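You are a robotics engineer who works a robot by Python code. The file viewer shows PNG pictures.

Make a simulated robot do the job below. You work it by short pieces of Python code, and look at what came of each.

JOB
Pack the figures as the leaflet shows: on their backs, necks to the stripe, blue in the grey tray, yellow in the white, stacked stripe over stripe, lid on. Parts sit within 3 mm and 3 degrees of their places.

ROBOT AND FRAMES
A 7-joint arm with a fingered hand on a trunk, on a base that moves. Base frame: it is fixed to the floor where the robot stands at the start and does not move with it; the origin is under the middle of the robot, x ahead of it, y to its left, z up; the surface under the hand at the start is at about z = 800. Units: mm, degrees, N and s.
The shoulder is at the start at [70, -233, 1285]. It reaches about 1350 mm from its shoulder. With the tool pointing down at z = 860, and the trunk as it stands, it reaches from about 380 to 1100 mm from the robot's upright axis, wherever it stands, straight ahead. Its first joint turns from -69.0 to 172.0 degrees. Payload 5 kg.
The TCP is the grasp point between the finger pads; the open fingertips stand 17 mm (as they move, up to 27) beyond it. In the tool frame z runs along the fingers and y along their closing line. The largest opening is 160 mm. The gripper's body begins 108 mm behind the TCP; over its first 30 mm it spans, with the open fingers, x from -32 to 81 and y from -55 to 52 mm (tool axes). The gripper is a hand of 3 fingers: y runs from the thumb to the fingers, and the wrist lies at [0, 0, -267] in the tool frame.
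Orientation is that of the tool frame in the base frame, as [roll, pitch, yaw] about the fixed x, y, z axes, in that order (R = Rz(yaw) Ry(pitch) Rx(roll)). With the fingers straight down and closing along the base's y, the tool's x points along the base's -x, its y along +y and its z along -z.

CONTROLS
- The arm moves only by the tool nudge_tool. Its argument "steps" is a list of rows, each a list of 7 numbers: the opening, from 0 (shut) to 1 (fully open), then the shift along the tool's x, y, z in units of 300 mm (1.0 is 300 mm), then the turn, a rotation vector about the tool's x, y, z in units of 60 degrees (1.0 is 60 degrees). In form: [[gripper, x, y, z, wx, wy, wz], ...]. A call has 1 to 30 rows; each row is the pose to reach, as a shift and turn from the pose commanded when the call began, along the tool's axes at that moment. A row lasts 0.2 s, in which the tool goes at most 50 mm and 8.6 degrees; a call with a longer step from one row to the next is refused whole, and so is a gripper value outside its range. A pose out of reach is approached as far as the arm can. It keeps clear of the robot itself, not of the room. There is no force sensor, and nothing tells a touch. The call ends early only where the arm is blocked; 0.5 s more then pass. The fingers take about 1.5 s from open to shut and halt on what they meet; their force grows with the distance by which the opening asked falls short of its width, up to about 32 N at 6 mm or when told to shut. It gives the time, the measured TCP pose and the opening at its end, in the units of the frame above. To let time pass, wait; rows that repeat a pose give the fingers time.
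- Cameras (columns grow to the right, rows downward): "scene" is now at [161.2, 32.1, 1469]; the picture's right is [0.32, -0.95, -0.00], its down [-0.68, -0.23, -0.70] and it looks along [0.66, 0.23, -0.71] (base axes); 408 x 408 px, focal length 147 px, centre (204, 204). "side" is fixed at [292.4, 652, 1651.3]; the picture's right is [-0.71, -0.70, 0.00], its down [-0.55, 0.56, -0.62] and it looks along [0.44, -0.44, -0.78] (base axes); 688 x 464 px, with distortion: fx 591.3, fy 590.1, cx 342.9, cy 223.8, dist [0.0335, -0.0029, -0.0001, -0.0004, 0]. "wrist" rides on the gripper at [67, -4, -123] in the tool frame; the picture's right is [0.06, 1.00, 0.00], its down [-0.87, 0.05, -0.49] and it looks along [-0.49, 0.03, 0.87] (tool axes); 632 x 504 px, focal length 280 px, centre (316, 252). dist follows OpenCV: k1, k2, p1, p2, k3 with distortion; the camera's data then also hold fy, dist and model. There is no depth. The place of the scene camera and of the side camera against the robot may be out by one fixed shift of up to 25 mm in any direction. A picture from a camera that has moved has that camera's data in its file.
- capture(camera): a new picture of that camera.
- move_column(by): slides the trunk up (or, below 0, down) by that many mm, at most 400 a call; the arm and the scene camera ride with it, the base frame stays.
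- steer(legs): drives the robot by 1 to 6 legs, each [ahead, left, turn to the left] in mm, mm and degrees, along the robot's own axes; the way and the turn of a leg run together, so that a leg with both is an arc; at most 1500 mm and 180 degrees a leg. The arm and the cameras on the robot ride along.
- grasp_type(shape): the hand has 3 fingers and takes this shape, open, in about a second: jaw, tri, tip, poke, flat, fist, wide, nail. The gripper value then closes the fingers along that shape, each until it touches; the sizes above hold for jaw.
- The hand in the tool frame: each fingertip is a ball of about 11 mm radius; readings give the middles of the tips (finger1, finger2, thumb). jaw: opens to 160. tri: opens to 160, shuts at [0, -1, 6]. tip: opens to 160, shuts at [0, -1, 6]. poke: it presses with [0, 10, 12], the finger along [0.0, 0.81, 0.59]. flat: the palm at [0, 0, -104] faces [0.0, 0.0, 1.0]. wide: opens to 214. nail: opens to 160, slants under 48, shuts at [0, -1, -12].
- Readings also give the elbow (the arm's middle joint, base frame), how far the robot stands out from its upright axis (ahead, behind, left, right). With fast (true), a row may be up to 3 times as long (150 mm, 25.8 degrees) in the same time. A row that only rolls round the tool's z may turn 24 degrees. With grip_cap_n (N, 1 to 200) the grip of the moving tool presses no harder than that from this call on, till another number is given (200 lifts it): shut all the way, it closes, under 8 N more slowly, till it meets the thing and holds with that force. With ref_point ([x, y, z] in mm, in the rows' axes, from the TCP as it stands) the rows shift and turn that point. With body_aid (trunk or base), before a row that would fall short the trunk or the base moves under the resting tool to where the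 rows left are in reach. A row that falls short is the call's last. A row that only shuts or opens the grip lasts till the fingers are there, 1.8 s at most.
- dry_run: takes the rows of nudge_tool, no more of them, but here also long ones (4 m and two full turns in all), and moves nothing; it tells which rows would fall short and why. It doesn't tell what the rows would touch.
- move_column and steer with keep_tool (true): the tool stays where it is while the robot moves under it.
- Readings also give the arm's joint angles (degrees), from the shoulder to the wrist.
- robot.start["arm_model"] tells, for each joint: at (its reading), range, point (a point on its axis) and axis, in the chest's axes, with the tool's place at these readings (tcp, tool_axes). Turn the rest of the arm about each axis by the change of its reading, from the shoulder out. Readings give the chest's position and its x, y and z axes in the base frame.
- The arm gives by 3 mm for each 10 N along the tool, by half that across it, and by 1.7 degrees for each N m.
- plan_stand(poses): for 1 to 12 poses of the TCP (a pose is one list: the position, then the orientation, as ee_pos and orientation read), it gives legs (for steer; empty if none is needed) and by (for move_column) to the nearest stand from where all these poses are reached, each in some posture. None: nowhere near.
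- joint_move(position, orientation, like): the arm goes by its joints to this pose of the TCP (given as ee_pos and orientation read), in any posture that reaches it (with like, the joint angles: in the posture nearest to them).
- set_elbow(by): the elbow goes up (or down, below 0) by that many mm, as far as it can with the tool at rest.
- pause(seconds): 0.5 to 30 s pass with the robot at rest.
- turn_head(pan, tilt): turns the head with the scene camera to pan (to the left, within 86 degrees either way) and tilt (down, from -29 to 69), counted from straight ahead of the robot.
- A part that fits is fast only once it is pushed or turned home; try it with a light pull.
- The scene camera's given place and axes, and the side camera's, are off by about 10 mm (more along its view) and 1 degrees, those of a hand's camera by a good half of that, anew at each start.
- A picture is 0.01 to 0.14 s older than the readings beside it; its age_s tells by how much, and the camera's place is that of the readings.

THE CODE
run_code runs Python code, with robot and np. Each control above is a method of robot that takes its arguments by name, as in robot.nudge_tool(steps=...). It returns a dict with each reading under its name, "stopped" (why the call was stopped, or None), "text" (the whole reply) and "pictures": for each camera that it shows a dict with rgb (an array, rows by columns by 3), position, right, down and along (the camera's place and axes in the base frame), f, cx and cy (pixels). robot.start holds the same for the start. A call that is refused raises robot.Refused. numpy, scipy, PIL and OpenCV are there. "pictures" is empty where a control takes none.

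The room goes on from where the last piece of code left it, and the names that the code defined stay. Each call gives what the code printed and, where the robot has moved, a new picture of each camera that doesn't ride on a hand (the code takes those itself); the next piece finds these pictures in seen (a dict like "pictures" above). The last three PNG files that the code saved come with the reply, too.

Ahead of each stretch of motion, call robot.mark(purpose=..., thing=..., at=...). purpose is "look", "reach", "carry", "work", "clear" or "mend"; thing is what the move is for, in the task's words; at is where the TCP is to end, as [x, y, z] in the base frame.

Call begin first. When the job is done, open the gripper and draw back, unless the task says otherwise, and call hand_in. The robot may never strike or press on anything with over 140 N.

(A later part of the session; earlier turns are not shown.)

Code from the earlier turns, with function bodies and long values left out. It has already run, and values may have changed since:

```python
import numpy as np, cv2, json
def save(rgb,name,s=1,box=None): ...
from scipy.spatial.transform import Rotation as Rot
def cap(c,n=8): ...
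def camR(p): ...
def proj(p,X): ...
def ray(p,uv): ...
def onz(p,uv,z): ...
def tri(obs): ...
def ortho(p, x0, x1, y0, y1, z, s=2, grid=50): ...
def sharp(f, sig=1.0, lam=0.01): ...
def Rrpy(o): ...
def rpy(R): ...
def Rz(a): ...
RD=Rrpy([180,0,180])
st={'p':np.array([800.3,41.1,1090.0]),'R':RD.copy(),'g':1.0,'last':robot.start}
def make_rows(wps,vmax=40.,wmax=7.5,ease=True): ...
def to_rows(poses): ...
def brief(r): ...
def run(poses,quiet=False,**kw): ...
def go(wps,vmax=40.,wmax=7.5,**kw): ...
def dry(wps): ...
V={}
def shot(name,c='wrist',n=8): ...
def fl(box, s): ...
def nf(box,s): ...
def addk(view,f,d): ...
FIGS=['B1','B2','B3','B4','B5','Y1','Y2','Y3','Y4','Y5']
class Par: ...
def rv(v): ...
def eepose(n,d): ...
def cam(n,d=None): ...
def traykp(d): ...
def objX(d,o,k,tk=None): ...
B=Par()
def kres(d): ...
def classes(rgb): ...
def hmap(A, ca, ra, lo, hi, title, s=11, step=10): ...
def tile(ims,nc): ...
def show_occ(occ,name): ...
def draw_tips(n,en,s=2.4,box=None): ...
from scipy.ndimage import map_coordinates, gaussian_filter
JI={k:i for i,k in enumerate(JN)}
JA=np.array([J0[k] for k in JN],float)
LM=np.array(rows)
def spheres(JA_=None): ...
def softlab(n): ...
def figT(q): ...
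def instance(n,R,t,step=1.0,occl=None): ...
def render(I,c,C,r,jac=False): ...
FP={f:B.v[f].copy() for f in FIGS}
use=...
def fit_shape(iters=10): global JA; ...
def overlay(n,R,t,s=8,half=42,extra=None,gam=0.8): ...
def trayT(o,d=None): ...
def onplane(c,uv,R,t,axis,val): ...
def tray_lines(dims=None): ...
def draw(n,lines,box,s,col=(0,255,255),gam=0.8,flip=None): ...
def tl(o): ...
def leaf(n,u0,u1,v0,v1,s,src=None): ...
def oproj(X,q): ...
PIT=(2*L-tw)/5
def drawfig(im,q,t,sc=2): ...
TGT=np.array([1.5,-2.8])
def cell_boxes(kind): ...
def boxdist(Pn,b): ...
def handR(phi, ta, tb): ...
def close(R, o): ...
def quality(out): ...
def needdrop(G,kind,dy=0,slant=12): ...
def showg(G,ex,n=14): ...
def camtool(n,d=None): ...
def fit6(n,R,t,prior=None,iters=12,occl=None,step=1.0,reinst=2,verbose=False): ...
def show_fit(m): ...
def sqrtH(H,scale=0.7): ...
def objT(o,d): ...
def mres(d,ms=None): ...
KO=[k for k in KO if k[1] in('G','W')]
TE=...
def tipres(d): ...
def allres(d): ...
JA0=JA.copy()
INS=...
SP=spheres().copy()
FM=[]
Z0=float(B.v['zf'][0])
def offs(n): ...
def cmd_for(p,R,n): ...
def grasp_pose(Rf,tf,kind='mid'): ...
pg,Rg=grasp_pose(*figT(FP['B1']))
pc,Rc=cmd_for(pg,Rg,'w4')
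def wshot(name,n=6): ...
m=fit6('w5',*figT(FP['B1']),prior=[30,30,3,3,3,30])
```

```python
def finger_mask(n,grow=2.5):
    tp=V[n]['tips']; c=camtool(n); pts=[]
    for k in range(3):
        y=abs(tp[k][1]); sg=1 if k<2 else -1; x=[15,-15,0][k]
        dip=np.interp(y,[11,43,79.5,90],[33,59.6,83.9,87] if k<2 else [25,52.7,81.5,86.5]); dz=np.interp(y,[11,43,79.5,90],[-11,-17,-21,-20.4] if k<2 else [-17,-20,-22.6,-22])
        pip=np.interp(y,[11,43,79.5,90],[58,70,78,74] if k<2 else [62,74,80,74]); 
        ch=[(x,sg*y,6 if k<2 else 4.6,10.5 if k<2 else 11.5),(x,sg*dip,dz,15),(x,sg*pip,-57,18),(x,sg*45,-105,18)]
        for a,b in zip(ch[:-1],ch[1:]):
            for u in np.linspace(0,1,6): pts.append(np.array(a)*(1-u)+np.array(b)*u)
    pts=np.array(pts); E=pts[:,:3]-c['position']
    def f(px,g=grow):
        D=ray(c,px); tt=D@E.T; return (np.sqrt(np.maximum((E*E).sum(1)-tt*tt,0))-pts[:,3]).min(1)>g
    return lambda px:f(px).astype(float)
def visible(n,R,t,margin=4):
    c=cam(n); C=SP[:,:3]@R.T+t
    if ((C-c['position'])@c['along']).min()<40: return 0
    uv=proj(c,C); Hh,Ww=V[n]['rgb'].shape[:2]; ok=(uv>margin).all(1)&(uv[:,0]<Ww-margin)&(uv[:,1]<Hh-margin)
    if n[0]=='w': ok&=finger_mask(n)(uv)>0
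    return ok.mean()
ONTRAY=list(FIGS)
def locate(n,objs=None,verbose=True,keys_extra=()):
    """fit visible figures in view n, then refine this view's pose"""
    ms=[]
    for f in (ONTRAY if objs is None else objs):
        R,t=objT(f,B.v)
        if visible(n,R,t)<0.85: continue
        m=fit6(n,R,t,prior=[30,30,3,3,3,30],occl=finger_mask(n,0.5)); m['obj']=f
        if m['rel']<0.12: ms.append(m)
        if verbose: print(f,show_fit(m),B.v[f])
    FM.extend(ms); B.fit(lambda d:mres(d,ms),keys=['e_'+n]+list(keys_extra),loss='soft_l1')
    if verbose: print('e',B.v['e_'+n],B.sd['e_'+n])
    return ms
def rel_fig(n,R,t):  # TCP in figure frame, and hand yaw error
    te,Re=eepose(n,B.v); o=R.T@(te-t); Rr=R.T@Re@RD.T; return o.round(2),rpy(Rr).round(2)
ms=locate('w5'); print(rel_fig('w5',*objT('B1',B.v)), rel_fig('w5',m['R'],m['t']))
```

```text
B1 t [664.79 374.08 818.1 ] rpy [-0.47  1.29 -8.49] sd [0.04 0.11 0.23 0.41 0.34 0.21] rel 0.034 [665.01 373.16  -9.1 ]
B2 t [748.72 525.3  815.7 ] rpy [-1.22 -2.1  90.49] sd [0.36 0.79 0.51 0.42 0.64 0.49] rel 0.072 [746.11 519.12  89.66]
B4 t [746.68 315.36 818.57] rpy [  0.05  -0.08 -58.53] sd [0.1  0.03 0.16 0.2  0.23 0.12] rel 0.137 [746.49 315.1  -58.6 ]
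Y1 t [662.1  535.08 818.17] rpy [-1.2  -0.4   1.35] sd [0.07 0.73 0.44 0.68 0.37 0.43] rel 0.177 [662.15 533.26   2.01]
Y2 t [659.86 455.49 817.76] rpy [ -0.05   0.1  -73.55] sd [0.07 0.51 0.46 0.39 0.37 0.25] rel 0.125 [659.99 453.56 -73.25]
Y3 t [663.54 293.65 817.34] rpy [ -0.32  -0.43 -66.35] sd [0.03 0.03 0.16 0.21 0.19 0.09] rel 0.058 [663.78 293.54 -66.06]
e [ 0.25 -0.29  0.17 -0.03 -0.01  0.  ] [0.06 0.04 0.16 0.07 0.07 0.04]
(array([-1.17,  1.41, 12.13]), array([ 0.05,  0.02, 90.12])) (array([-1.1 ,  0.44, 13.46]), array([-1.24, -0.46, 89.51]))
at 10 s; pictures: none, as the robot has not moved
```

```python
BIAS={'w':0.2,'s':0.2}
_render0=render
def render(I,c,C,r,jac=False):
    if 'n' in I: r=r+BIAS[I['n'][0]]*((C-c['position'])@c['along'])/c['f']
    return _render0(I,c,C,r,jac)
_instance0=instance
def instance(n,R,t,step=1.0,occl=None,band=3.5):
    I=_instance0(n,R,t,step,occl); c=cam(n); S_=spheres(); E=S_[:,:3]@R.T+t-c['position']; D=ray(c,I['px']); tt=D@E.T
    sd=(np.sqrt(np.maximum((E*E).sum(1)-tt*tt,0))-S_[:,3]).min(1); k=(sd<band)&(I['w']>0)
    for a in('px','T','w'): I[a]=I[a][k]
    return I
def fit_shape(iters=10):
    global JA
    nS=JA.size+2; nP=nS+3*len(FIGS)+2*len(INS); off=np.zeros((len(INS),2))
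    for it in range(iters):
        H=np.zeros((nP,nP)); b=np.zeros(nP); cost=0; S_=spheres()
        for ii,(f,I) in enumerate(INS):
            R,t=figT(FP[f]); c=cam(I['n']); Bm=np.array([c['right'],c['down']]).T
            C=S_[:,:3]@R.T+t+Bm@off[ii]; mmpx=((t-c['position'])@c['along'])/c['f']
            res,dres,g,ks=render(I,c,C,S_[:,3],True); cost+=(res**2).sum()
            act=np.abs(dres).max((1,2))>1e-3; res,dres,g,ks=res[act],dres[act],g[act],ks[act]; Jm=0
            for k in range(3):
                gl=np.c_[g[:,k,:3]@R,g[:,k,3]]; js=np.einsum('nj,njp->np',gl,LM[ks[:,k]]); jb=-mmpx*np.ones((len(g),1))*[I['n'][0]=='w',I['n'][0]=='s']
                rel=C[ks[:,k]]-t; jp=np.c_[g[:,k,0],g[:,k,1],np.radians(1)*(rel[:,0]*g[:,k,1]-rel[:,1]*g[:,k,0]),g[:,k,:3]@Bm]
                Jm=Jm+dres[:,:,k,None]*np.c_[js,jb,jp][:,None,:]
            Jm=Jm.reshape(-1,nS+5); idx=np.r_[np.arange(nS),nS+3*FIGS.index(f)+np.arange(3),nS+3*len(FIGS)+2*ii+np.arange(2)]
            H[np.ix_(idx,idx)]+=Jm.T@Jm; b[idx]+=Jm.T@res.ravel()
        pw=np.r_[np.full(nS,0.15),np.full(3*len(FIGS),1.0),np.full(2*len(INS),15.)]
        pw[JI['bc']*4:JI['bc']*4+2]=1e4; pw[JI['nk1']*4+1]=1e4
        dx0=np.r_[(JA-JA0).ravel(),0,0,np.concatenate([FP[f]-B.v[f] for f in FIGS]),off.ravel()]
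        dx=-np.linalg.solve(H+np.diag(pw)+np.eye(nP)*1.5,b+pw*dx0)
        JA=JA+dx[:nS-2].reshape(JA.shape); JA[:-1,3]=np.maximum(JA[:-1,3],1.0); BIAS['w']+=dx[nS-2]; BIAS['s']+=dx[nS-1]
        for i,f in enumerate(FIGS): FP[f]=FP[f]+dx[nS+3*i:nS+3*i+3]
        off+=dx[nS+3*len(FIGS):].reshape(-1,2)
    print(cost,BIAS); return off
use['w5']=['B1','Y3','B4','Y2','Y1']
for rep in range(2):
    INS=[(f,instance(n,*figT(FP[f]),step=1.0 if n!='s0' else 0.8,occl=finger_mask(n,0) if n in('w4','w5') else None)) for n,fs in use.items() for f in fs if (n,f) not in(('w4','B5'),('w2','B5'))]
    off=fit_shape(6); FM=[]
    for n,fs in use.items():
        for f in fs:
            m=fit6(n,*figT(FP[f]),prior=[30,30,3,3,3,30],reinst=1,occl=finger_mask(n,0) if n in('w4','w5') else None); m['obj']=f; FM.append(m)
    r=B.fit(allres,loss='soft_l1'); Z0=float(B.v['zf'][0])
    for f in FIGS: FP[f]=B.v[f].copy()
SP=spheres().copy(); print((SP[:,:3]-SP[:,3:]).min(0),(SP[:,:3]+SP[:,3:]).max(0))
for m in FM:
    if m['n'] in('w5','w4'): print(m['n'],m['obj'],show_fit(m),B.v[m['obj']])
for k in ['mount','zf','G','e_w4','e_w5']: print(k,B.v[k],B.sd[k])
print(rel_fig('w5',*objT('B1',B.v)))
```

```text
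3029.108226680446 {'w': np.float64(0.39841202356661887), 's': np.float64(-0.09784403659573619)}
3006.9756568063044 {'w': np.float64(0.4075852464748454), 's': np.float64(-0.0933903554458211)}
[-28.24 -19.38 -18.02] [25.4  24.96 15.47]
w4 B1 t [664.98 373.38 819.42] rpy [-0.15  0.03 -9.09] sd [0.06 0.18 0.5  0.59 0.49 0.28] rel 0.017 [664.97 373.36  -9.13]
w4 Y3 t [663.85 293.51 818.65] rpy [ -0.25  -0.54 -66.22] sd [0.04 0.05 0.35 0.32 0.31 0.14] rel 0.034 [663.83 293.59 -66.  ]
w4 B4 t [746.29 315.14 820.07] rpy [  0.33   0.34 -58.3 ] sd [0.18 0.05 0.37 0.35 0.42 0.19] rel 0.020 [746.56 315.16 -58.52]
w4 B5 t [828.04 331.1  819.46] rpy [   0.18    1.03 -147.65] sd [0.47 0.08 0.49 0.29 0.37 0.22] rel 0.227 [ 827.91  331.07 -148.16]
w4 Y2 t [659.91 453.55 819.68] rpy [  0.47   0.37 -73.01] sd [0.09 0.67 0.83 0.62 0.56 0.34] rel 0.015 [659.98 453.71 -73.26]
w4 Y1 t [662.13 534.21 818.95] rpy [-0.35 -0.35  1.6 ] sd [0.09 0.98 0.83 1.07 0.6  0.6 ] rel 0.033 [662.12 533.53   1.94]
w4 B2 t [747.54 523.09 816.45] rpy [ 0.41 -3.37 91.71] sd [0.48 1.03 0.94 0.68 0.81 0.66] rel 0.049 [746.08 519.44  89.71]
w5 B1 t [664.97 373.54 819.2 ] rpy [-0.13  1.06 -8.59] sd [0.04 0.11 0.23 0.4  0.33 0.21] rel 0.029 [664.97 373.36  -9.13]
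w5 Y3 t [663.82 293.52 818.87] rpy [ -0.23  -0.28 -66.12] sd [0.03 0.03 0.16 0.2  0.19 0.09] rel 0.049 [663.83 293.59 -66.  ]
w5 B4 t [746.39 315.12 819.8 ] rpy [  0.2    0.14 -58.38] sd [0.1  0.03 0.16 0.19 0.23 0.12] rel 0.031 [746.56 315.16 -58.52]
w5 Y2 t [659.97 454.6  818.72] rpy [  0.26   0.28 -73.4 ] sd [0.07 0.5  0.45 0.38 0.36 0.24] rel 0.067 [659.98 453.71 -73.26]
w5 Y1 t [662.17 534.5  818.87] rpy [-0.33 -0.02  1.64] sd [0.07 0.72 0.44 0.67 0.37 0.43] rel 0.097 [662.12 533.53   1.94]
mount [-2.35 -0.27  3.64 -0.12  0.33 -0.04] [0.3  0.33 0.68 0.06 0.06 0.1 ]
zf [819.51] [0.76]
G [698.24  -1.32 805.6    0.95] [0.6  0.44 1.05 0.11]
e_w4 [-0.08 -0.06 -0.18 -0.02  0.05 -0.07] [0.33 0.32 0.29 0.06 0.07 0.05]
e_w5 [ 0.14 -0.17  0.1   0.02  0.02  0.03] [0.33 0.32 0.29 0.06 0.07 0.05]
(array([-1.22,  1.31, 12.  ]), array([ 0.08, -0.02, 90.18]))
at 10 s; pictures: none, as the robot has not moved
```

```python
pg,Rg=grasp_pose(*objT('B1',B.v)); pc,Rc=cmd_for(pg,Rg,'w5'); print(pc-st['p'])
p0=st['p'].copy()
robot.mark(purpose='reach',thing='blue figure',at=pg.round(1).tolist())
r=run([(np.r_[pc[:2],p0[2]],Rc,0.385),(pc,Rc,0.365),(pc,Rc,0.29)],grip_cap_n=6)
print(r['text'])
p=wshot('w6'); ms=locate('w6',[f for f in ONTRAY if f!='B1'])
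m=fit6('w6',*objT('B1',B.v),prior=[30,30,3,10,10,30],occl=finger_mask('w6',0)); print(show_fit(m)); print(rel_fig('w6',m['R'],m['t']))
save(draw_tips('w6','w6',5,(170,130,490,340)),'a.png')
```

```text
[ 0.11 -1.35 -1.5 ]
{'t': 11.3, 'ee_pos': [662.9, 373.0, 828.6], 'orientation': [179.9, -0.3, -98.9], 'width': 50.8, 'fingertips': [[15.0, 33.9, 6.2], [-15.1, 35.0, 5.8], [0.4, -37.0, 3.9]], 'joint angles': [101.0, -19.6, -117.5, 75.7, -62.0, 17.4, 16.0], 'stopped': None}
err [-1.14  0.43  1.19] [-0.29  0.19  0.26]
t: 11.3
ee_pos: [662.9, 373.0, 828.6]
orientation: [179.9, -0.3, -98.9]
width: 50.8
shape: tip
fingertips: [[15.0, 33.9, 6.2], [-15.1, 35.0, 5.8], [0.4, -37.0, 3.9]]
joint angles: [101.0, -19.6, -117.5, 75.7, -62.0, 17.4, 16.0]
elbow: [580.9, -12.7, 1369.6]
joints allow a turn about the tool's z of: [160.0, -190.0]
trunk travel left (down, up): [-675.0, 265.0]
robot x, y, heading: [-2.3, 2.2, 0.0]
stands out: [751.0, 280.0, 423.0, 321.0]
chest position: [5.8, -0.1, 1284.9]
chest axes: [[1.0, 0.0, -0.0047], [0.0, 1.0, -0.0003], [0.0047, 0.0003, 1.0]]
head pan, tilt: [18.8, 45.2]
B2 t [747.86 525.74 815.05] rpy [-0.74 -1.97 90.98] sd [0.35 0.79 0.49 0.41 0.64 0.49] rel 0.077 [746.08 519.44  89.71]
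B4 t [745.7  315.52 819.47] rpy [  0.05   0.03 -58.33] sd [0.1  0.03 0.15 0.19 0.24 0.12] rel 0.034 [746.56 315.16 -58.52]
Y1 t [661.34 533.97 818.43] rpy [-0.01  0.27  1.98] sd [0.07 0.71 0.42 0.66 0.35 0.42] rel 0.098 [662.12 533.53   1.94]
Y2 t [659.28 455.03 818.14] rpy [ -0.16   0.19 -73.31] sd [0.07 0.51 0.43 0.37 0.35 0.24] rel 0.072 [659.98 453.71 -73.26]
Y3 t [663.27 293.86 818.89] rpy [ -0.51  -0.33 -66.09] sd [0.03 0.03 0.15 0.2  0.18 0.09] rel 0.046 [663.83 293.59 -66.  ]
e [ 0.63 -0.33  0.55  0.11 -0.01 -0.05] [0.04 0.03 0.09 0.05 0.06 0.02]
t [665.76 373.82 818.96] rpy [-0.38  1.6  -7.06] sd [0.04 0.13 0.26 0.41 0.34 0.22] rel 0.046
(array([-2.54, -1.43,  9.49]), array([-1.61, -0.42, 88.12]))
at 11 s; pictures: scene, side, a.png
```

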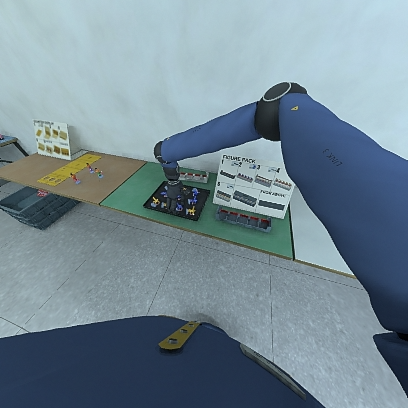

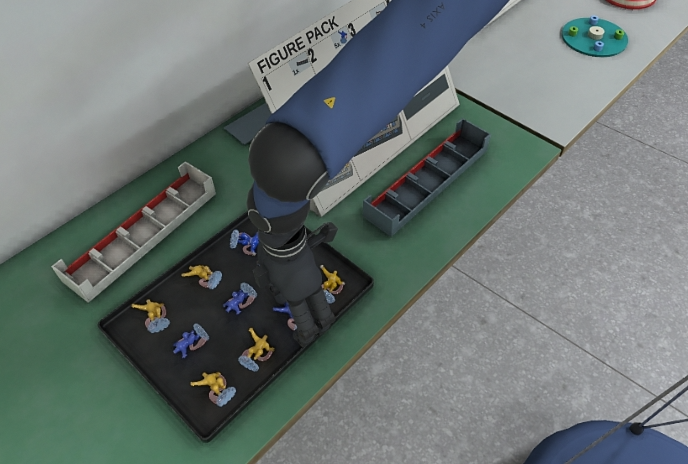

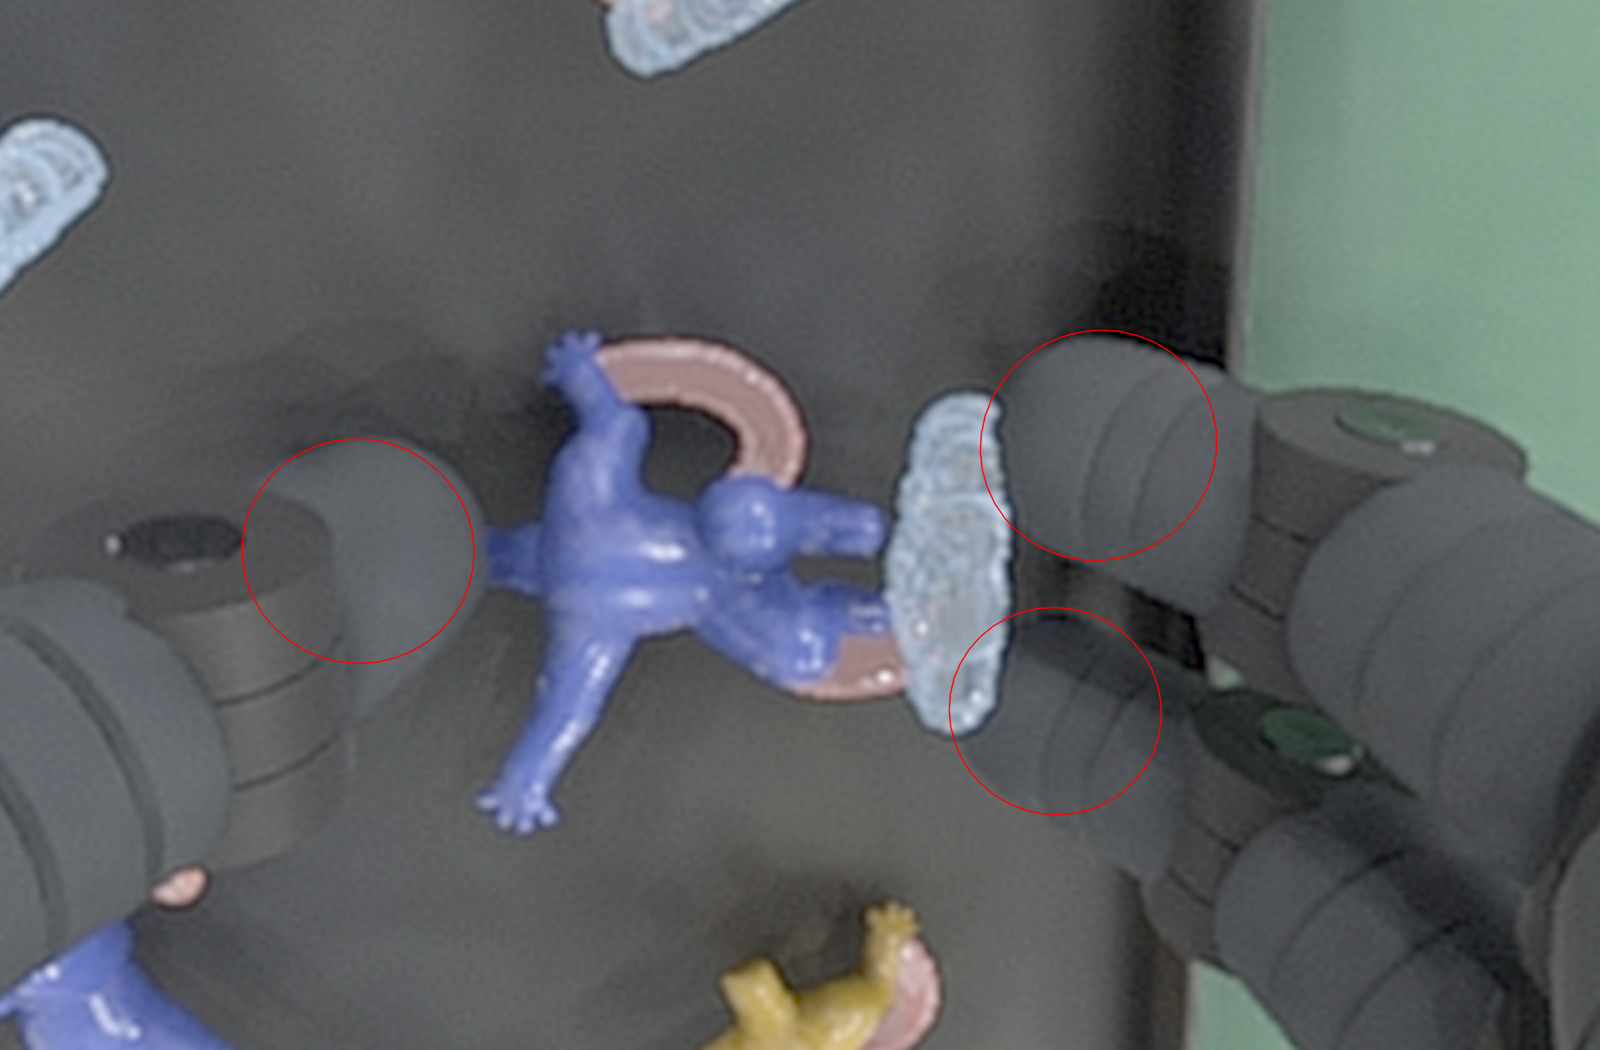

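```python
def inhand(n,R,t):  # figure pose in tool frame
    te,Re=eepose(n,B.v); return Re.T@R, Re.T@(t-te)
def fromhand(n,ih):
    te,Re=eepose(n,B.v); return Re@ih[0], te+Re@ih[1]
IH=inhand('w6',m['R'],m['t'])
ONTRAY.remove('B1')
def cellT(i,o='G',d=None):
    R,t=trayT(o,d); return R, t+R@np.array([TGT[0],(2-i)*PIT+TGT[1],3.3+17.0])
TGT=np.array([1.42,-2.8]); PIT=(2*B.v['tray'][0]-B.v['tray'][4])/5
def hand_for(Rf,tf,ih):
    Re=Rf@ih[0].T; return tf-Re@ih[1], Re
ph,Rh=hand_for(*cellT(1),IH); print(ph,rpy(Rh))
robot.mark(purpose='carry',thing='blue figure',at=(ph+[0,0,6]).round(1).tolist())
p0=st['p'].copy()
r=go([(p0+[0,0,12],None,None,10),(p0+[2,-6,62],None,None,30)])
p=wshot('w7'); m=fit6('w7',*fromhand('w7',IH),prior=[5,5,5,10,10,10],occl=finger_mask('w7',0)); print(show_fit(m)); print(rel_fig('w7',m['R'],m['t']))
save(draw_tips('w7','w7',5,(170,130,490,340)),'a.png'); save(overlay('w7',m['R'],m['t'],s=14,half=45),'b.png')
```

```text
[696.22  52.27 835.4 ] [-178.39    0.42  -90.92]
{'t': 12.6, 'ee_pos': [667.1, 367.5, 890.1], 'orientation': [179.9, -0.2, -98.9], 'width': 50.6, 'fingertips': [[15.0, 33.9, 6.2], [-15.1, 35.0, 5.8], [-0.3, -36.0, 4.3]], 'joint angles': [105.1, -17.8, -114.1, 77.8, -64.7, 19.8, 15.9], 'stopped': None}
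err [1.06 0.93 0.69] [-0.19  0.18  0.26]
t [669.16 368.32 880.64] rpy [-1.21  1.66 -6.85] sd [0.04 0.13 0.26 0.42 0.34 0.22] rel 0.077
(array([-2.61, -1.51,  9.65]), array([-1.59, -1.17, 87.96]))
at 13 s; pictures: scene, side, a.png, b.png
```

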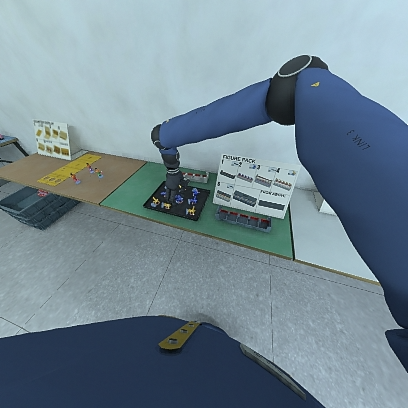

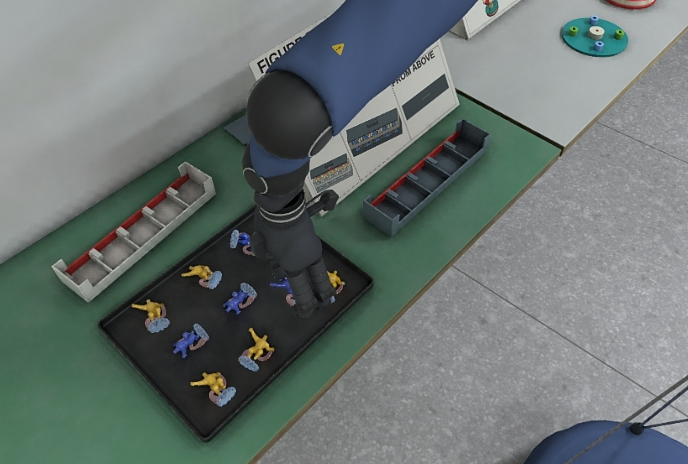

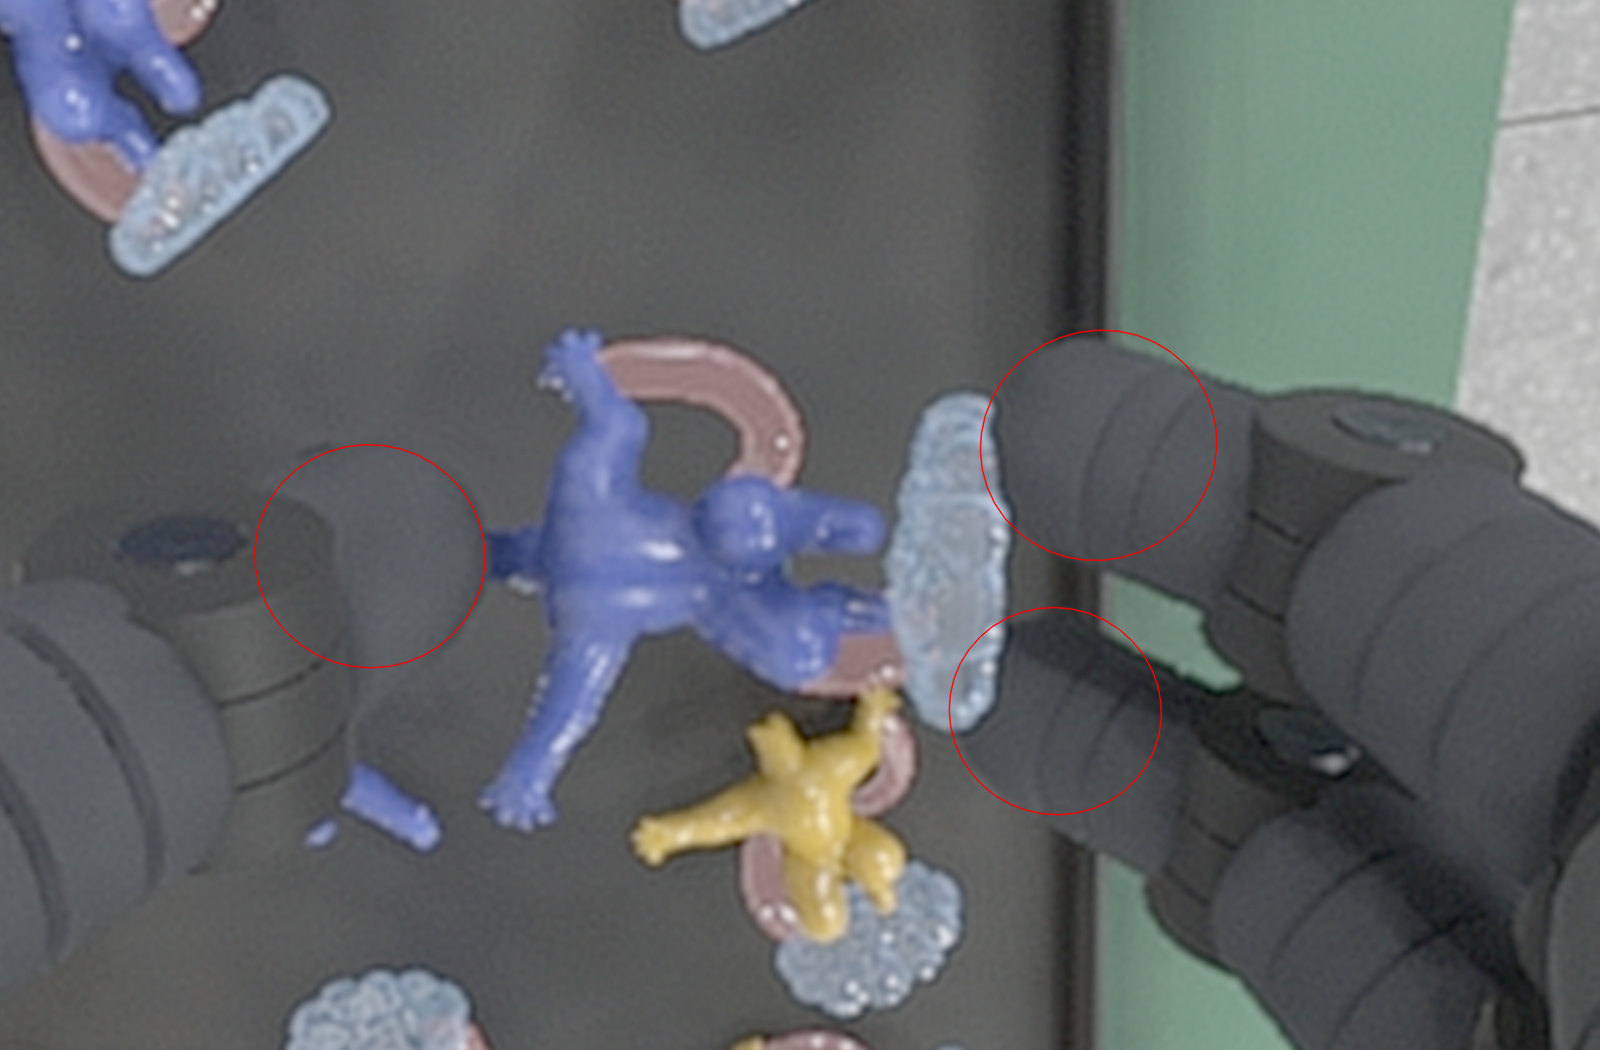

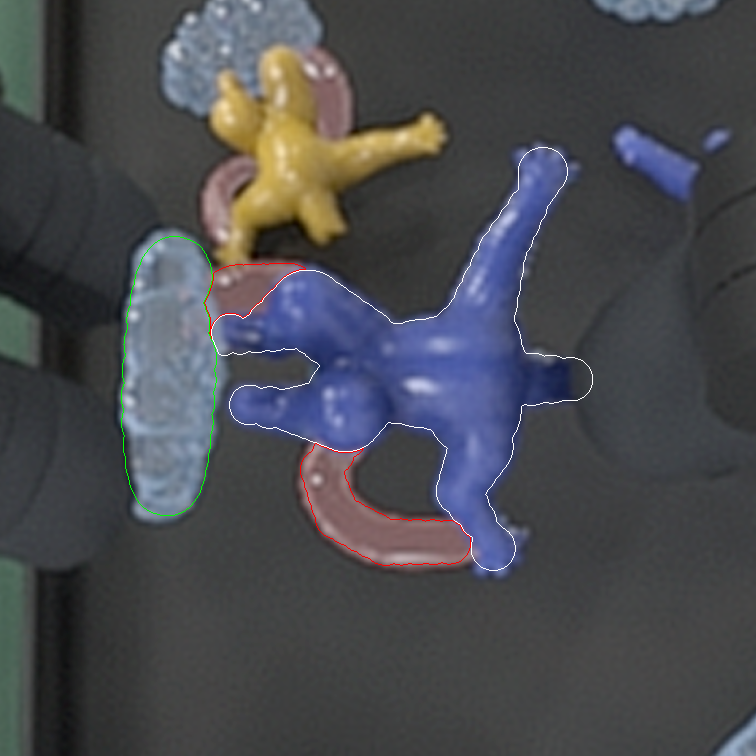

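```python
IH=inhand('w7',m['R'],m['t'])
def level(ih):
    # keep the figure's heading and origin, but treat the hand as upright: tilts under ~2 deg are left alone
    R=RD@ih[0]; y=rpy(R)[2]; return RD.T@Rz(y), ih[1]
ph,Rh=hand_for(*cellT(1),level(IH)); print(ph,rpy(Rh))
robot.mark(purpose='carry',thing='blue figure',at=(ph+[0,0,6]).round(1).tolist())
r=go([(ph+[0,45,62],Rh,None,45),(ph+[0,8,52],Rh,None,35),(ph+[0,0,36],Rh,None,25)])
p=wshot('w8',8)
save(draw('w8',tl('G'),(0,0,632,504),2.5,flip=False,gam=.7),'a.png')
```

```text
[696.43  52.38 835.65] [-180.      0.    -91.09]
{'t': 15.3, 'ee_pos': [695.1, 52.6, 873.1], 'orientation': [179.9, 0.0, -91.1], 'width': 50.0, 'fingertips': [[15.5, 33.2, 5.9], [-15.1, 35.0, 5.8], [-0.3, -36.0, 4.3]], 'joint angles': [108.9, 10.8, -122.1, 104.8, -58.4, 10.9, 2.9], 'stopped': None}
err [-1.33  0.22  1.45] [ 0.    0.1  -0.01]
at 15 s; pictures: scene, side, a.png
```

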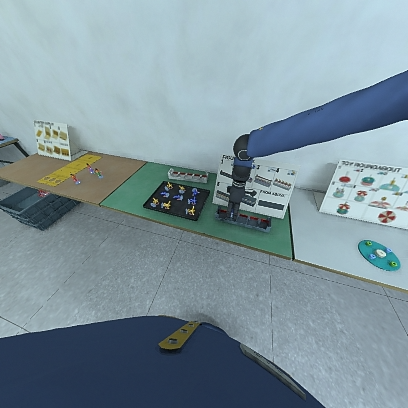

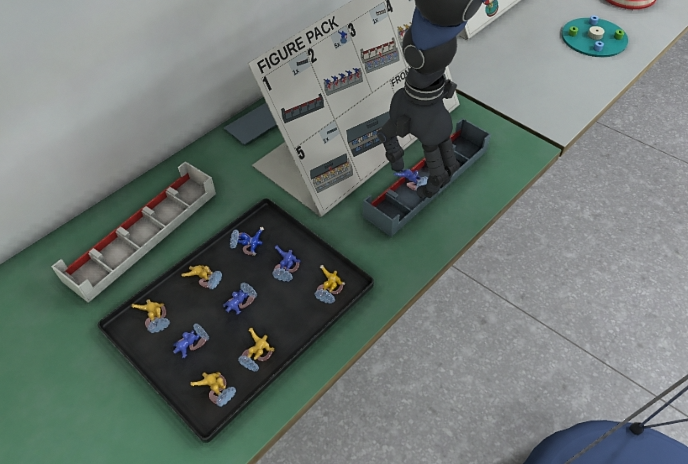

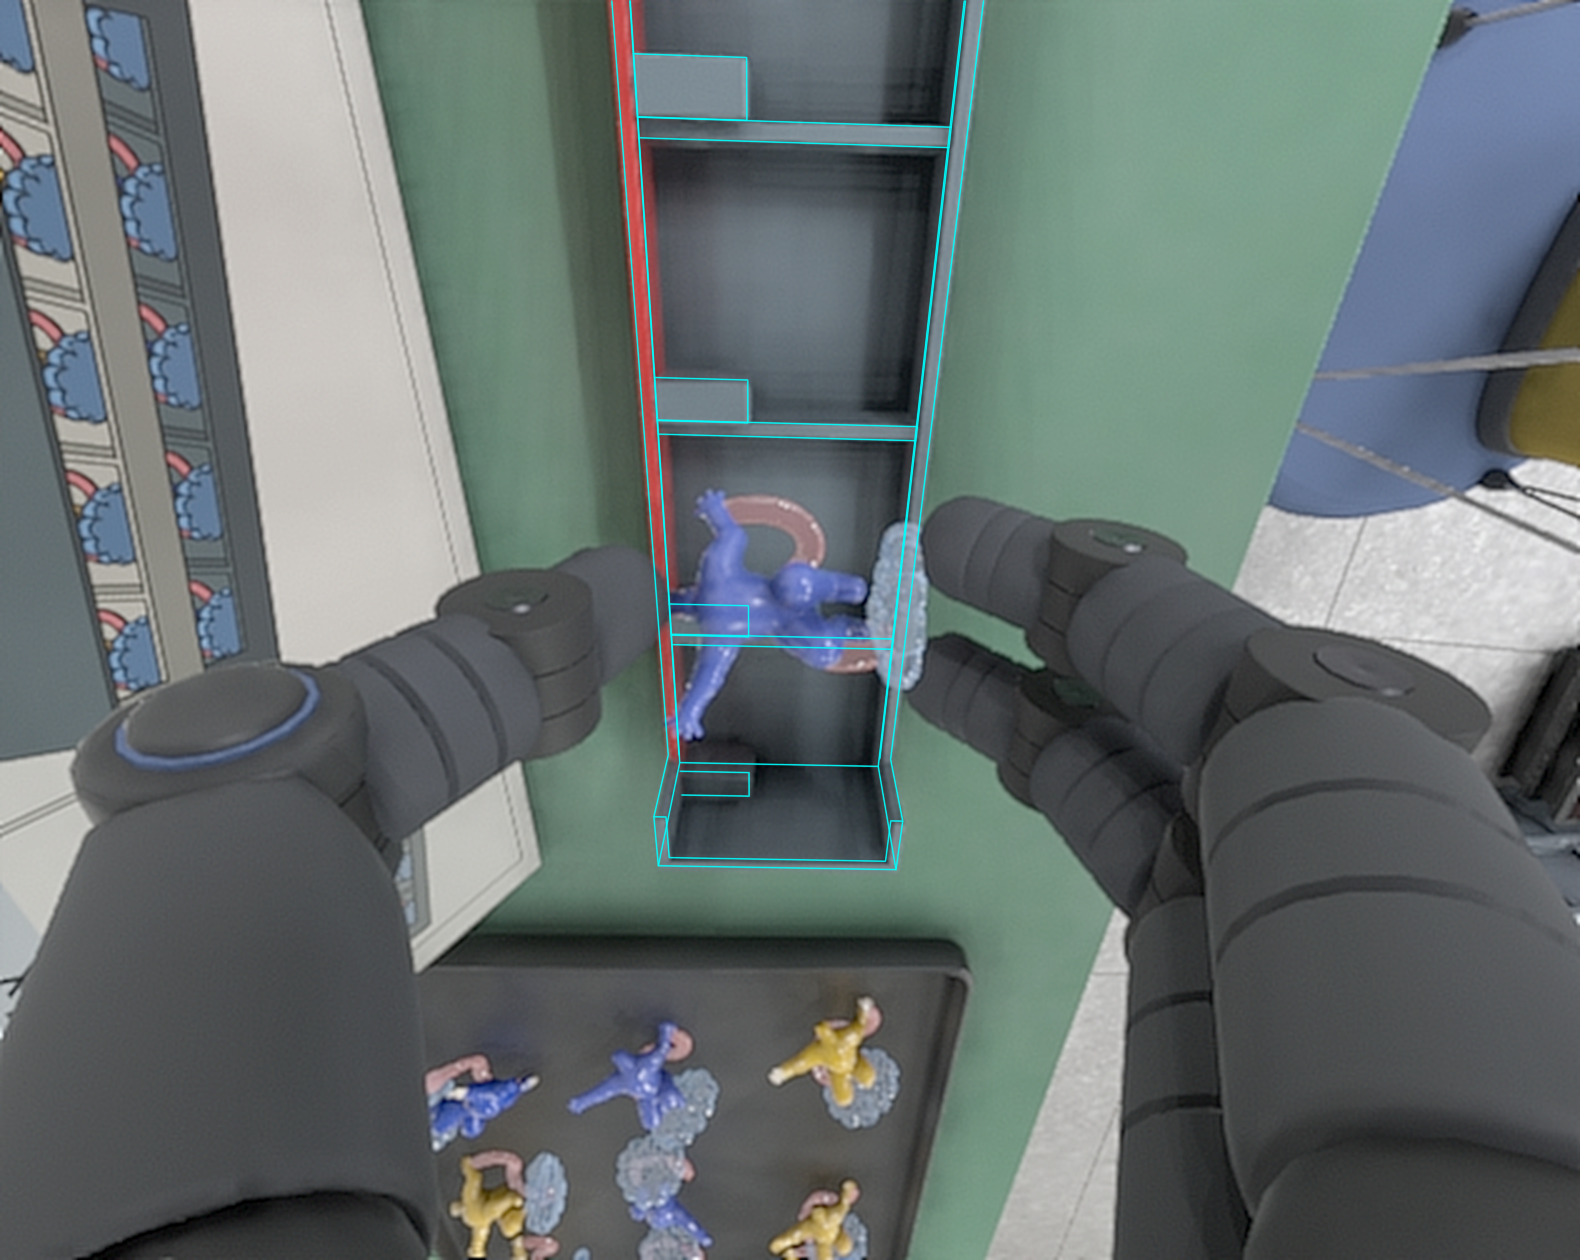

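```python
def tray_boxes(dims):
    L,Wd,H,h,t,a,bl,bw,bh=dims; pit=(2*L-t)/5; bx=[([-Wd,-L,0],[Wd,L,3]),([Wd-t,-L,0],[Wd,L,h]),([-Wd,-L,0],[-Wd+t,L,h])]
    for sy in(1,-1):
        ys=sorted([sy*L,sy*(L-t)]); bx.append(([-Wd,ys[0],0],[Wd,ys[1],H])); ys=sorted([sy*L,sy*(L-a)])
        bx+=[([Wd-t,ys[0],0],[Wd,ys[1],H]),([-Wd,ys[0],0],[-Wd+t,ys[1],H])]
    for i in range(1,5): y=L-t/2-i*pit; bx.append(([-Wd,y-t/2,0],[Wd,y+t/2,h]))
    for i in range(5): y=L-t-i*pit; bx.append(([Wd-t-bl,y-bw,0],[Wd-t,y,bh]))
    return np.array(bx,float)
def tray_segs(dims):
    L,Wd,H,h,t,a,bl,bw,bh=dims; pit=(2*L-t)/5; s=[]
    for sy in(1,-1):
        s+=[((Wd-2,sy*L,H),(-Wd+2,sy*L,H)),((Wd-t-2,sy*(L-t),H),(-Wd+t+2,sy*(L-t),H))]
        for sx in(1,-1):
            s+=[((sx*Wd,sy*(L-2),H),(sx*Wd,sy*(L-a+2),H)),((sx*(Wd-t),sy*(L-t-2),H),(sx*(Wd-t),sy*(L-a+2),H))]
    s+=[((-Wd,L-a-2,h),(-Wd,a-L+2,h)),((Wd+.3,L-a-2,h+.3),(Wd+.3,a-L+2,h+.3))]
    for i in range(5):
        y=L-t-i*pit; s.append(((-Wd+t,y-(3 if i else a),h),(-Wd+t,y-pit+t+(3 if i<4 else a),h)))
        s+=[((Wd-t-2,y-bw,bh),(Wd-t-bl+2,y-bw,bh)),((Wd-t-bl,y-2,bh),(Wd-t-bl,y-bw+2,bh))]
        if i: s+=[((-Wd+t+2,y,h),(Wd-t-bl-2,y,h)),((-Wd+t+2,y+t,h),(Wd-t-2,y+t,h))]
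    return np.array(s,float)
def hits(o,X,bx,eps=0.4):
    d=X-o; inv=1/np.where(np.abs(d)<1e-9,1e-9,d); a=(bx[None,:,0]+eps-o)*inv[:,None]; b=(bx[None,:,1]-eps-o)*inv[:,None]
    t0=np.minimum(a,b).max(-1); t1=np.maximum(a,b).min(-1); return ((t0<t1)&(t0<0.999)&(t1>0)).any(1)
TM=[]
def edge_meas(n,o,figs=(),rng_=2.5,others=(),thr=4):
    c=cam(n); R,t=objT(o,B.v); dims=B.v['tray']; sg=tray_segs(dims); oc=R.T@(c['position']-t); idx=[];us=[]
    for i,(a,b) in enumerate(sg):
        k=max(1,int(np.linalg.norm(b-a)/3)); idx+=[i]*k; us+=list((np.arange(k)+.5)/k)
    idx=np.array(idx); us=np.array(us); Xl=sg[idx,0]*(1-us[:,None])+sg[idx,1]*us[:,None]; X=Xl@R.T+t; dl=sg[idx,1]-sg[idx,0]; dl/=np.linalg.norm(dl,axis=1,keepdims=True)
    ok=~hits(oc,Xl,tray_boxes(dims))&((X-c['position'])@c['along']>30); uv=proj(c,X); Hh,Ww=V[n]['rgb'].shape[:2]; ok&=(uv>6).all(1)&(uv[:,0]<Ww-6)&(uv[:,1]<Hh-6)
    for R2,t2,bx in others: ok&=~hits(R2.T@(c['position']-t2),(X-t2)@R2,bx,-1.5)
    if n[0]=='w': ok&=finger_mask(n,3)(uv)>0
    D=X-c['position']; D/=np.linalg.norm(D,axis=1,keepdims=True)
    for Rf,tf in figs:
        E=SP[:,:3]@Rf.T+tf-c['position']; tt=D@E.T; ok&=(np.sqrt(np.maximum((E*E).sum(1)-tt*tt,0))-SP[:,3]).min(1)>3.5
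    idx,us,X,uv,dl=idx[ok],us[ok],X[ok],uv[ok],dl[ok]; tg=proj(c,X+dl@R.T)-uv; tg/=np.linalg.norm(tg,axis=1,keepdims=True); nr=np.c_[-tg[:,1],tg[:,0]]
    p=V[n]; img=p.setdefault('eg',sharp(p['rgbf'],0.7,0.03).astype(np.float32) if n[0]=='w' else p['rgbf']); ss=np.arange(-rng_-.5,rng_+.51,.25); prof=0
    for a in(-1.5,-.5,.5,1.5):
        q=uv[:,None]+nr[:,None]*ss[None,:,None]+tg[:,None]*a-.5
        prof=prof+np.stack([map_coordinates(img[...,k],[q[...,1],q[...,0]],order=3,prefilter=False) for k in range(3)],-1)/4
    g=np.linalg.norm(prof[:,4:]-prof[:,:-4],axis=-1); s2=ss[2:-2]; gw=g*np.exp(-s2**2/(2*(rng_*.9)**2))
    pk=np.zeros_like(g,bool); pk[:,1:-1]=(g[:,1:-1]>=g[:,:-2])&(g[:,1:-1]>g[:,2:]); k=np.where(pk,gw,-1).argmax(1); ar=np.arange(len(k)); good=pk[ar,k]&(g[ar,k]>thr); k=np.clip(k,1,len(s2)-2)
    a,b,cc=g[ar,k-1],g[ar,k],g[ar,k+1]; s=s2[k]+.25*.5*(a-cc)/np.minimum(a-2*b+cc,-1e-6)
    return dict(n=n,obj=o,idx=idx[good],us=us[good],nr=nr[good],uv=(uv+nr*s[:,None])[good],w=np.clip(b[good]/20,.3,1)/0.8)
def tres(d,ms=None):
    out=[]; sg=tray_segs(d['tray'])
    for m in(TM if ms is None else ms):
        R,t=objT(m['obj'],d); X=(sg[m['idx'],0]*(1-m['us'][:,None])+sg[m['idx'],1]*m['us'][:,None])@R.T+t
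        out.append(((proj(cam(m['n'],d),X)-m['uv'])*m['nr']).sum(1)*m['w'])
    return np.concatenate(out) if out else np.zeros(0)
def allres(d): return np.r_[kres(d),mres(d),tipres(d),tres(d)]
held=lambda n:[fromhand(n,IH)]
TM=[edge_meas('w8','G',held('w8')),edge_meas('w0','G',rng_=1.5),edge_meas('w1','G',rng_=1.5),edge_meas('w2','W',rng_=1.5)]
print([len(m['us']) for m in TM])
r=B.fit(allres,loss='soft_l1'); print([np.sqrt(np.mean((tres(B.v,[m])/m['w'])**2)).round(2) for m in TM])
for k in ['mount','zf','tray','G','W','e_w8']: print(k,B.v[k],B.sd[k])
def show_edges(m,box,s=5):
    im=draw(m['n'],[],box,s,flip=False,gam=.7); rs=tres(B.v,[m])/m['w']
    for uv,e in zip(m['uv'],rs): cv2.circle(im,tuple(((uv-box[:2])*s).astype(int).tolist()),2,(0,255,0) if abs(e)<.5 else (255,255,0) if abs(e)<1 else (255,0,255),-1)
    return im
save(show_edges(TM[0],(220,0,420,360),4),'a.png')
save(leaf('w8',105,265,15,115,10),'b.png')
print(V['w8']['sh'][[245,240,205,245,100,160,100,120],[300,358,305,290,320,282,256,220]])
```

```text
[236, 484, 417, 432]
[np.float64(0.8), np.float64(0.25), np.float64(0.26), np.float64(0.41)]
mount [-2.22 -0.47  3.55 -0.15  0.31 -0.03] [0.28 0.31 0.67 0.05 0.05 0.08]
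zf [819.47] [0.73]
tray [146.24  34.28  45.05  18.66   3.38  18.91  21.93   9.55  20.02] [0.19 0.05 0.5  0.49 0.05 0.19 0.16 0.11 0.55]
G [698.36  -1.17 806.09   1.07] [0.46 0.36 0.93 0.08]
W [979.43 446.04 806.47   7.39] [0.59 0.55 0.97 0.12]
e_w8 [ 0.27  0.2   0.23  0.03  0.   -0.01] [0.41 0.35 0.38 0.07 0.07 0.05]
[[ 65  82 167]
 [107 122 141]
 [129  94  99]
 [ 62  79 165]
 [ 77  89  97]
 [ 83  98 106]
 [186  59  58]
 [ 77 102  85]]
at 15 s; pictures: a.png, b.png
```

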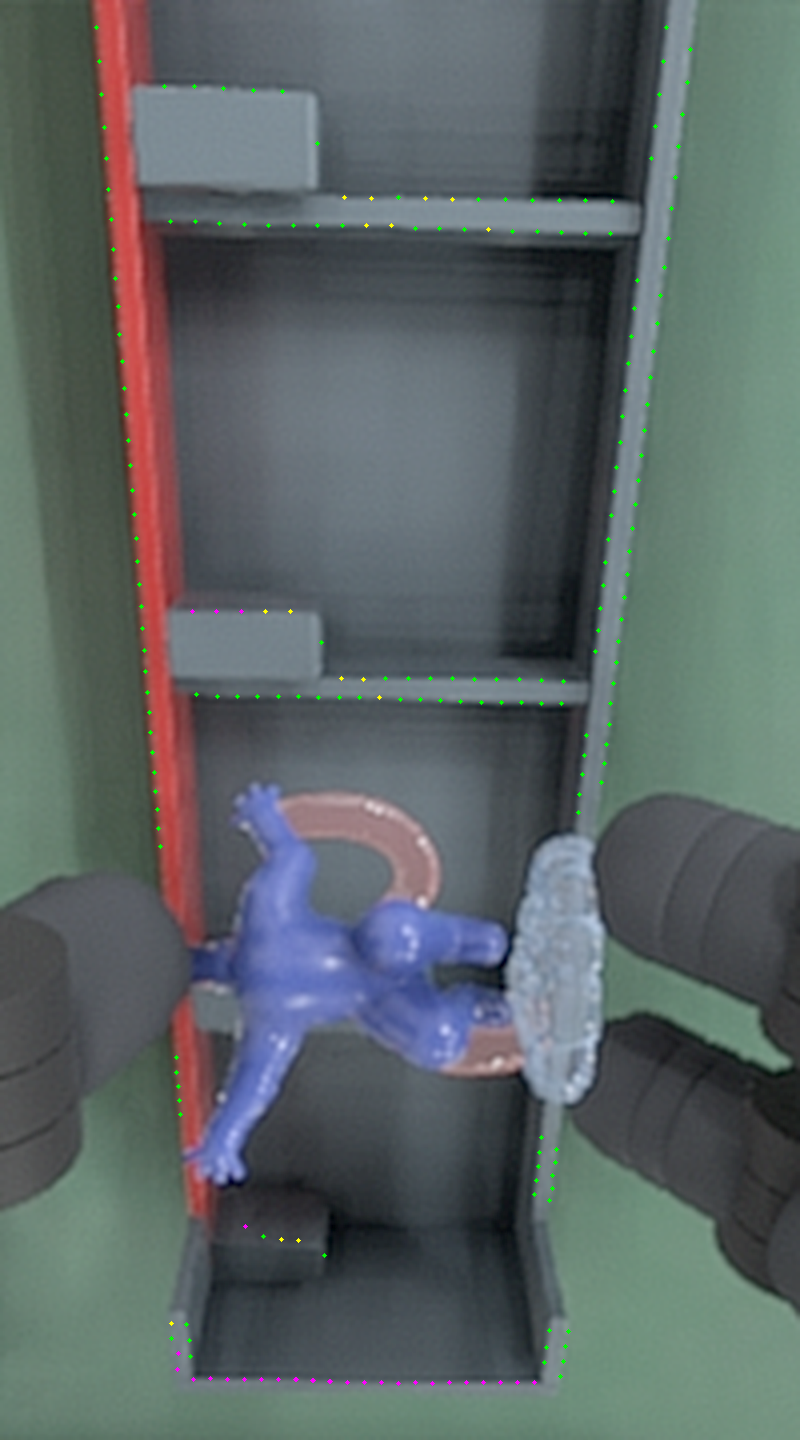

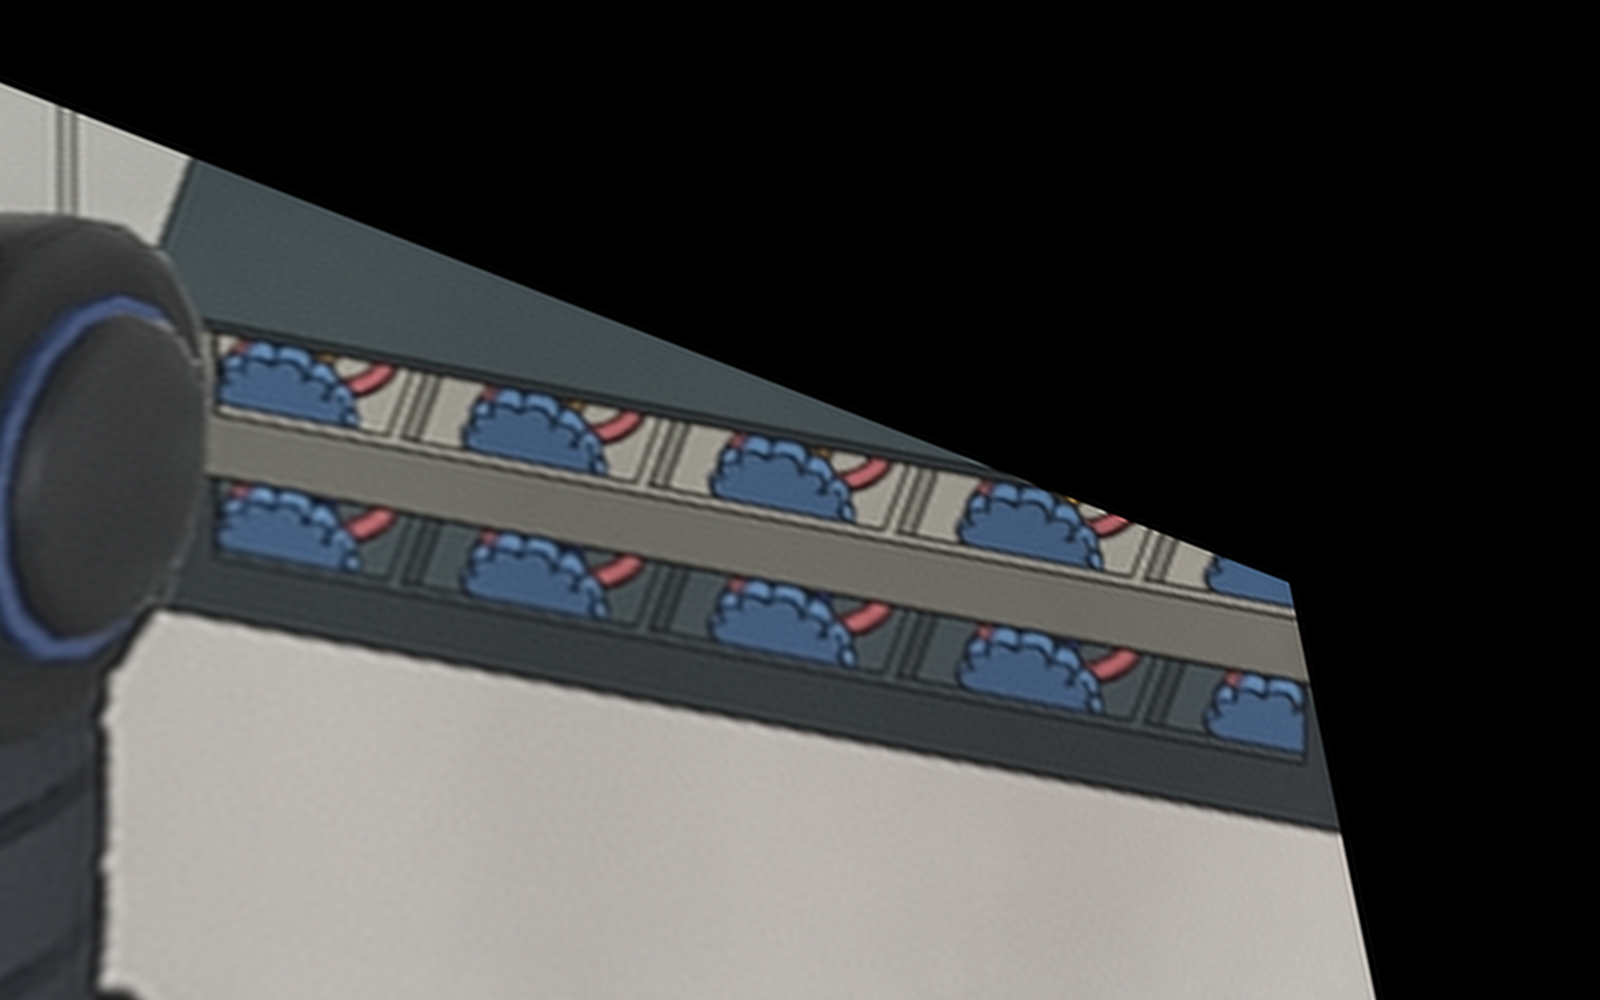

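```python
PIT=(2*B.v['tray'][0]-B.v['tray'][4])/5
im=leaf('w8',140,210,38,82,24).copy()
save(im,'a.png')
```

```text
at 15 s; pictures: a.png
```

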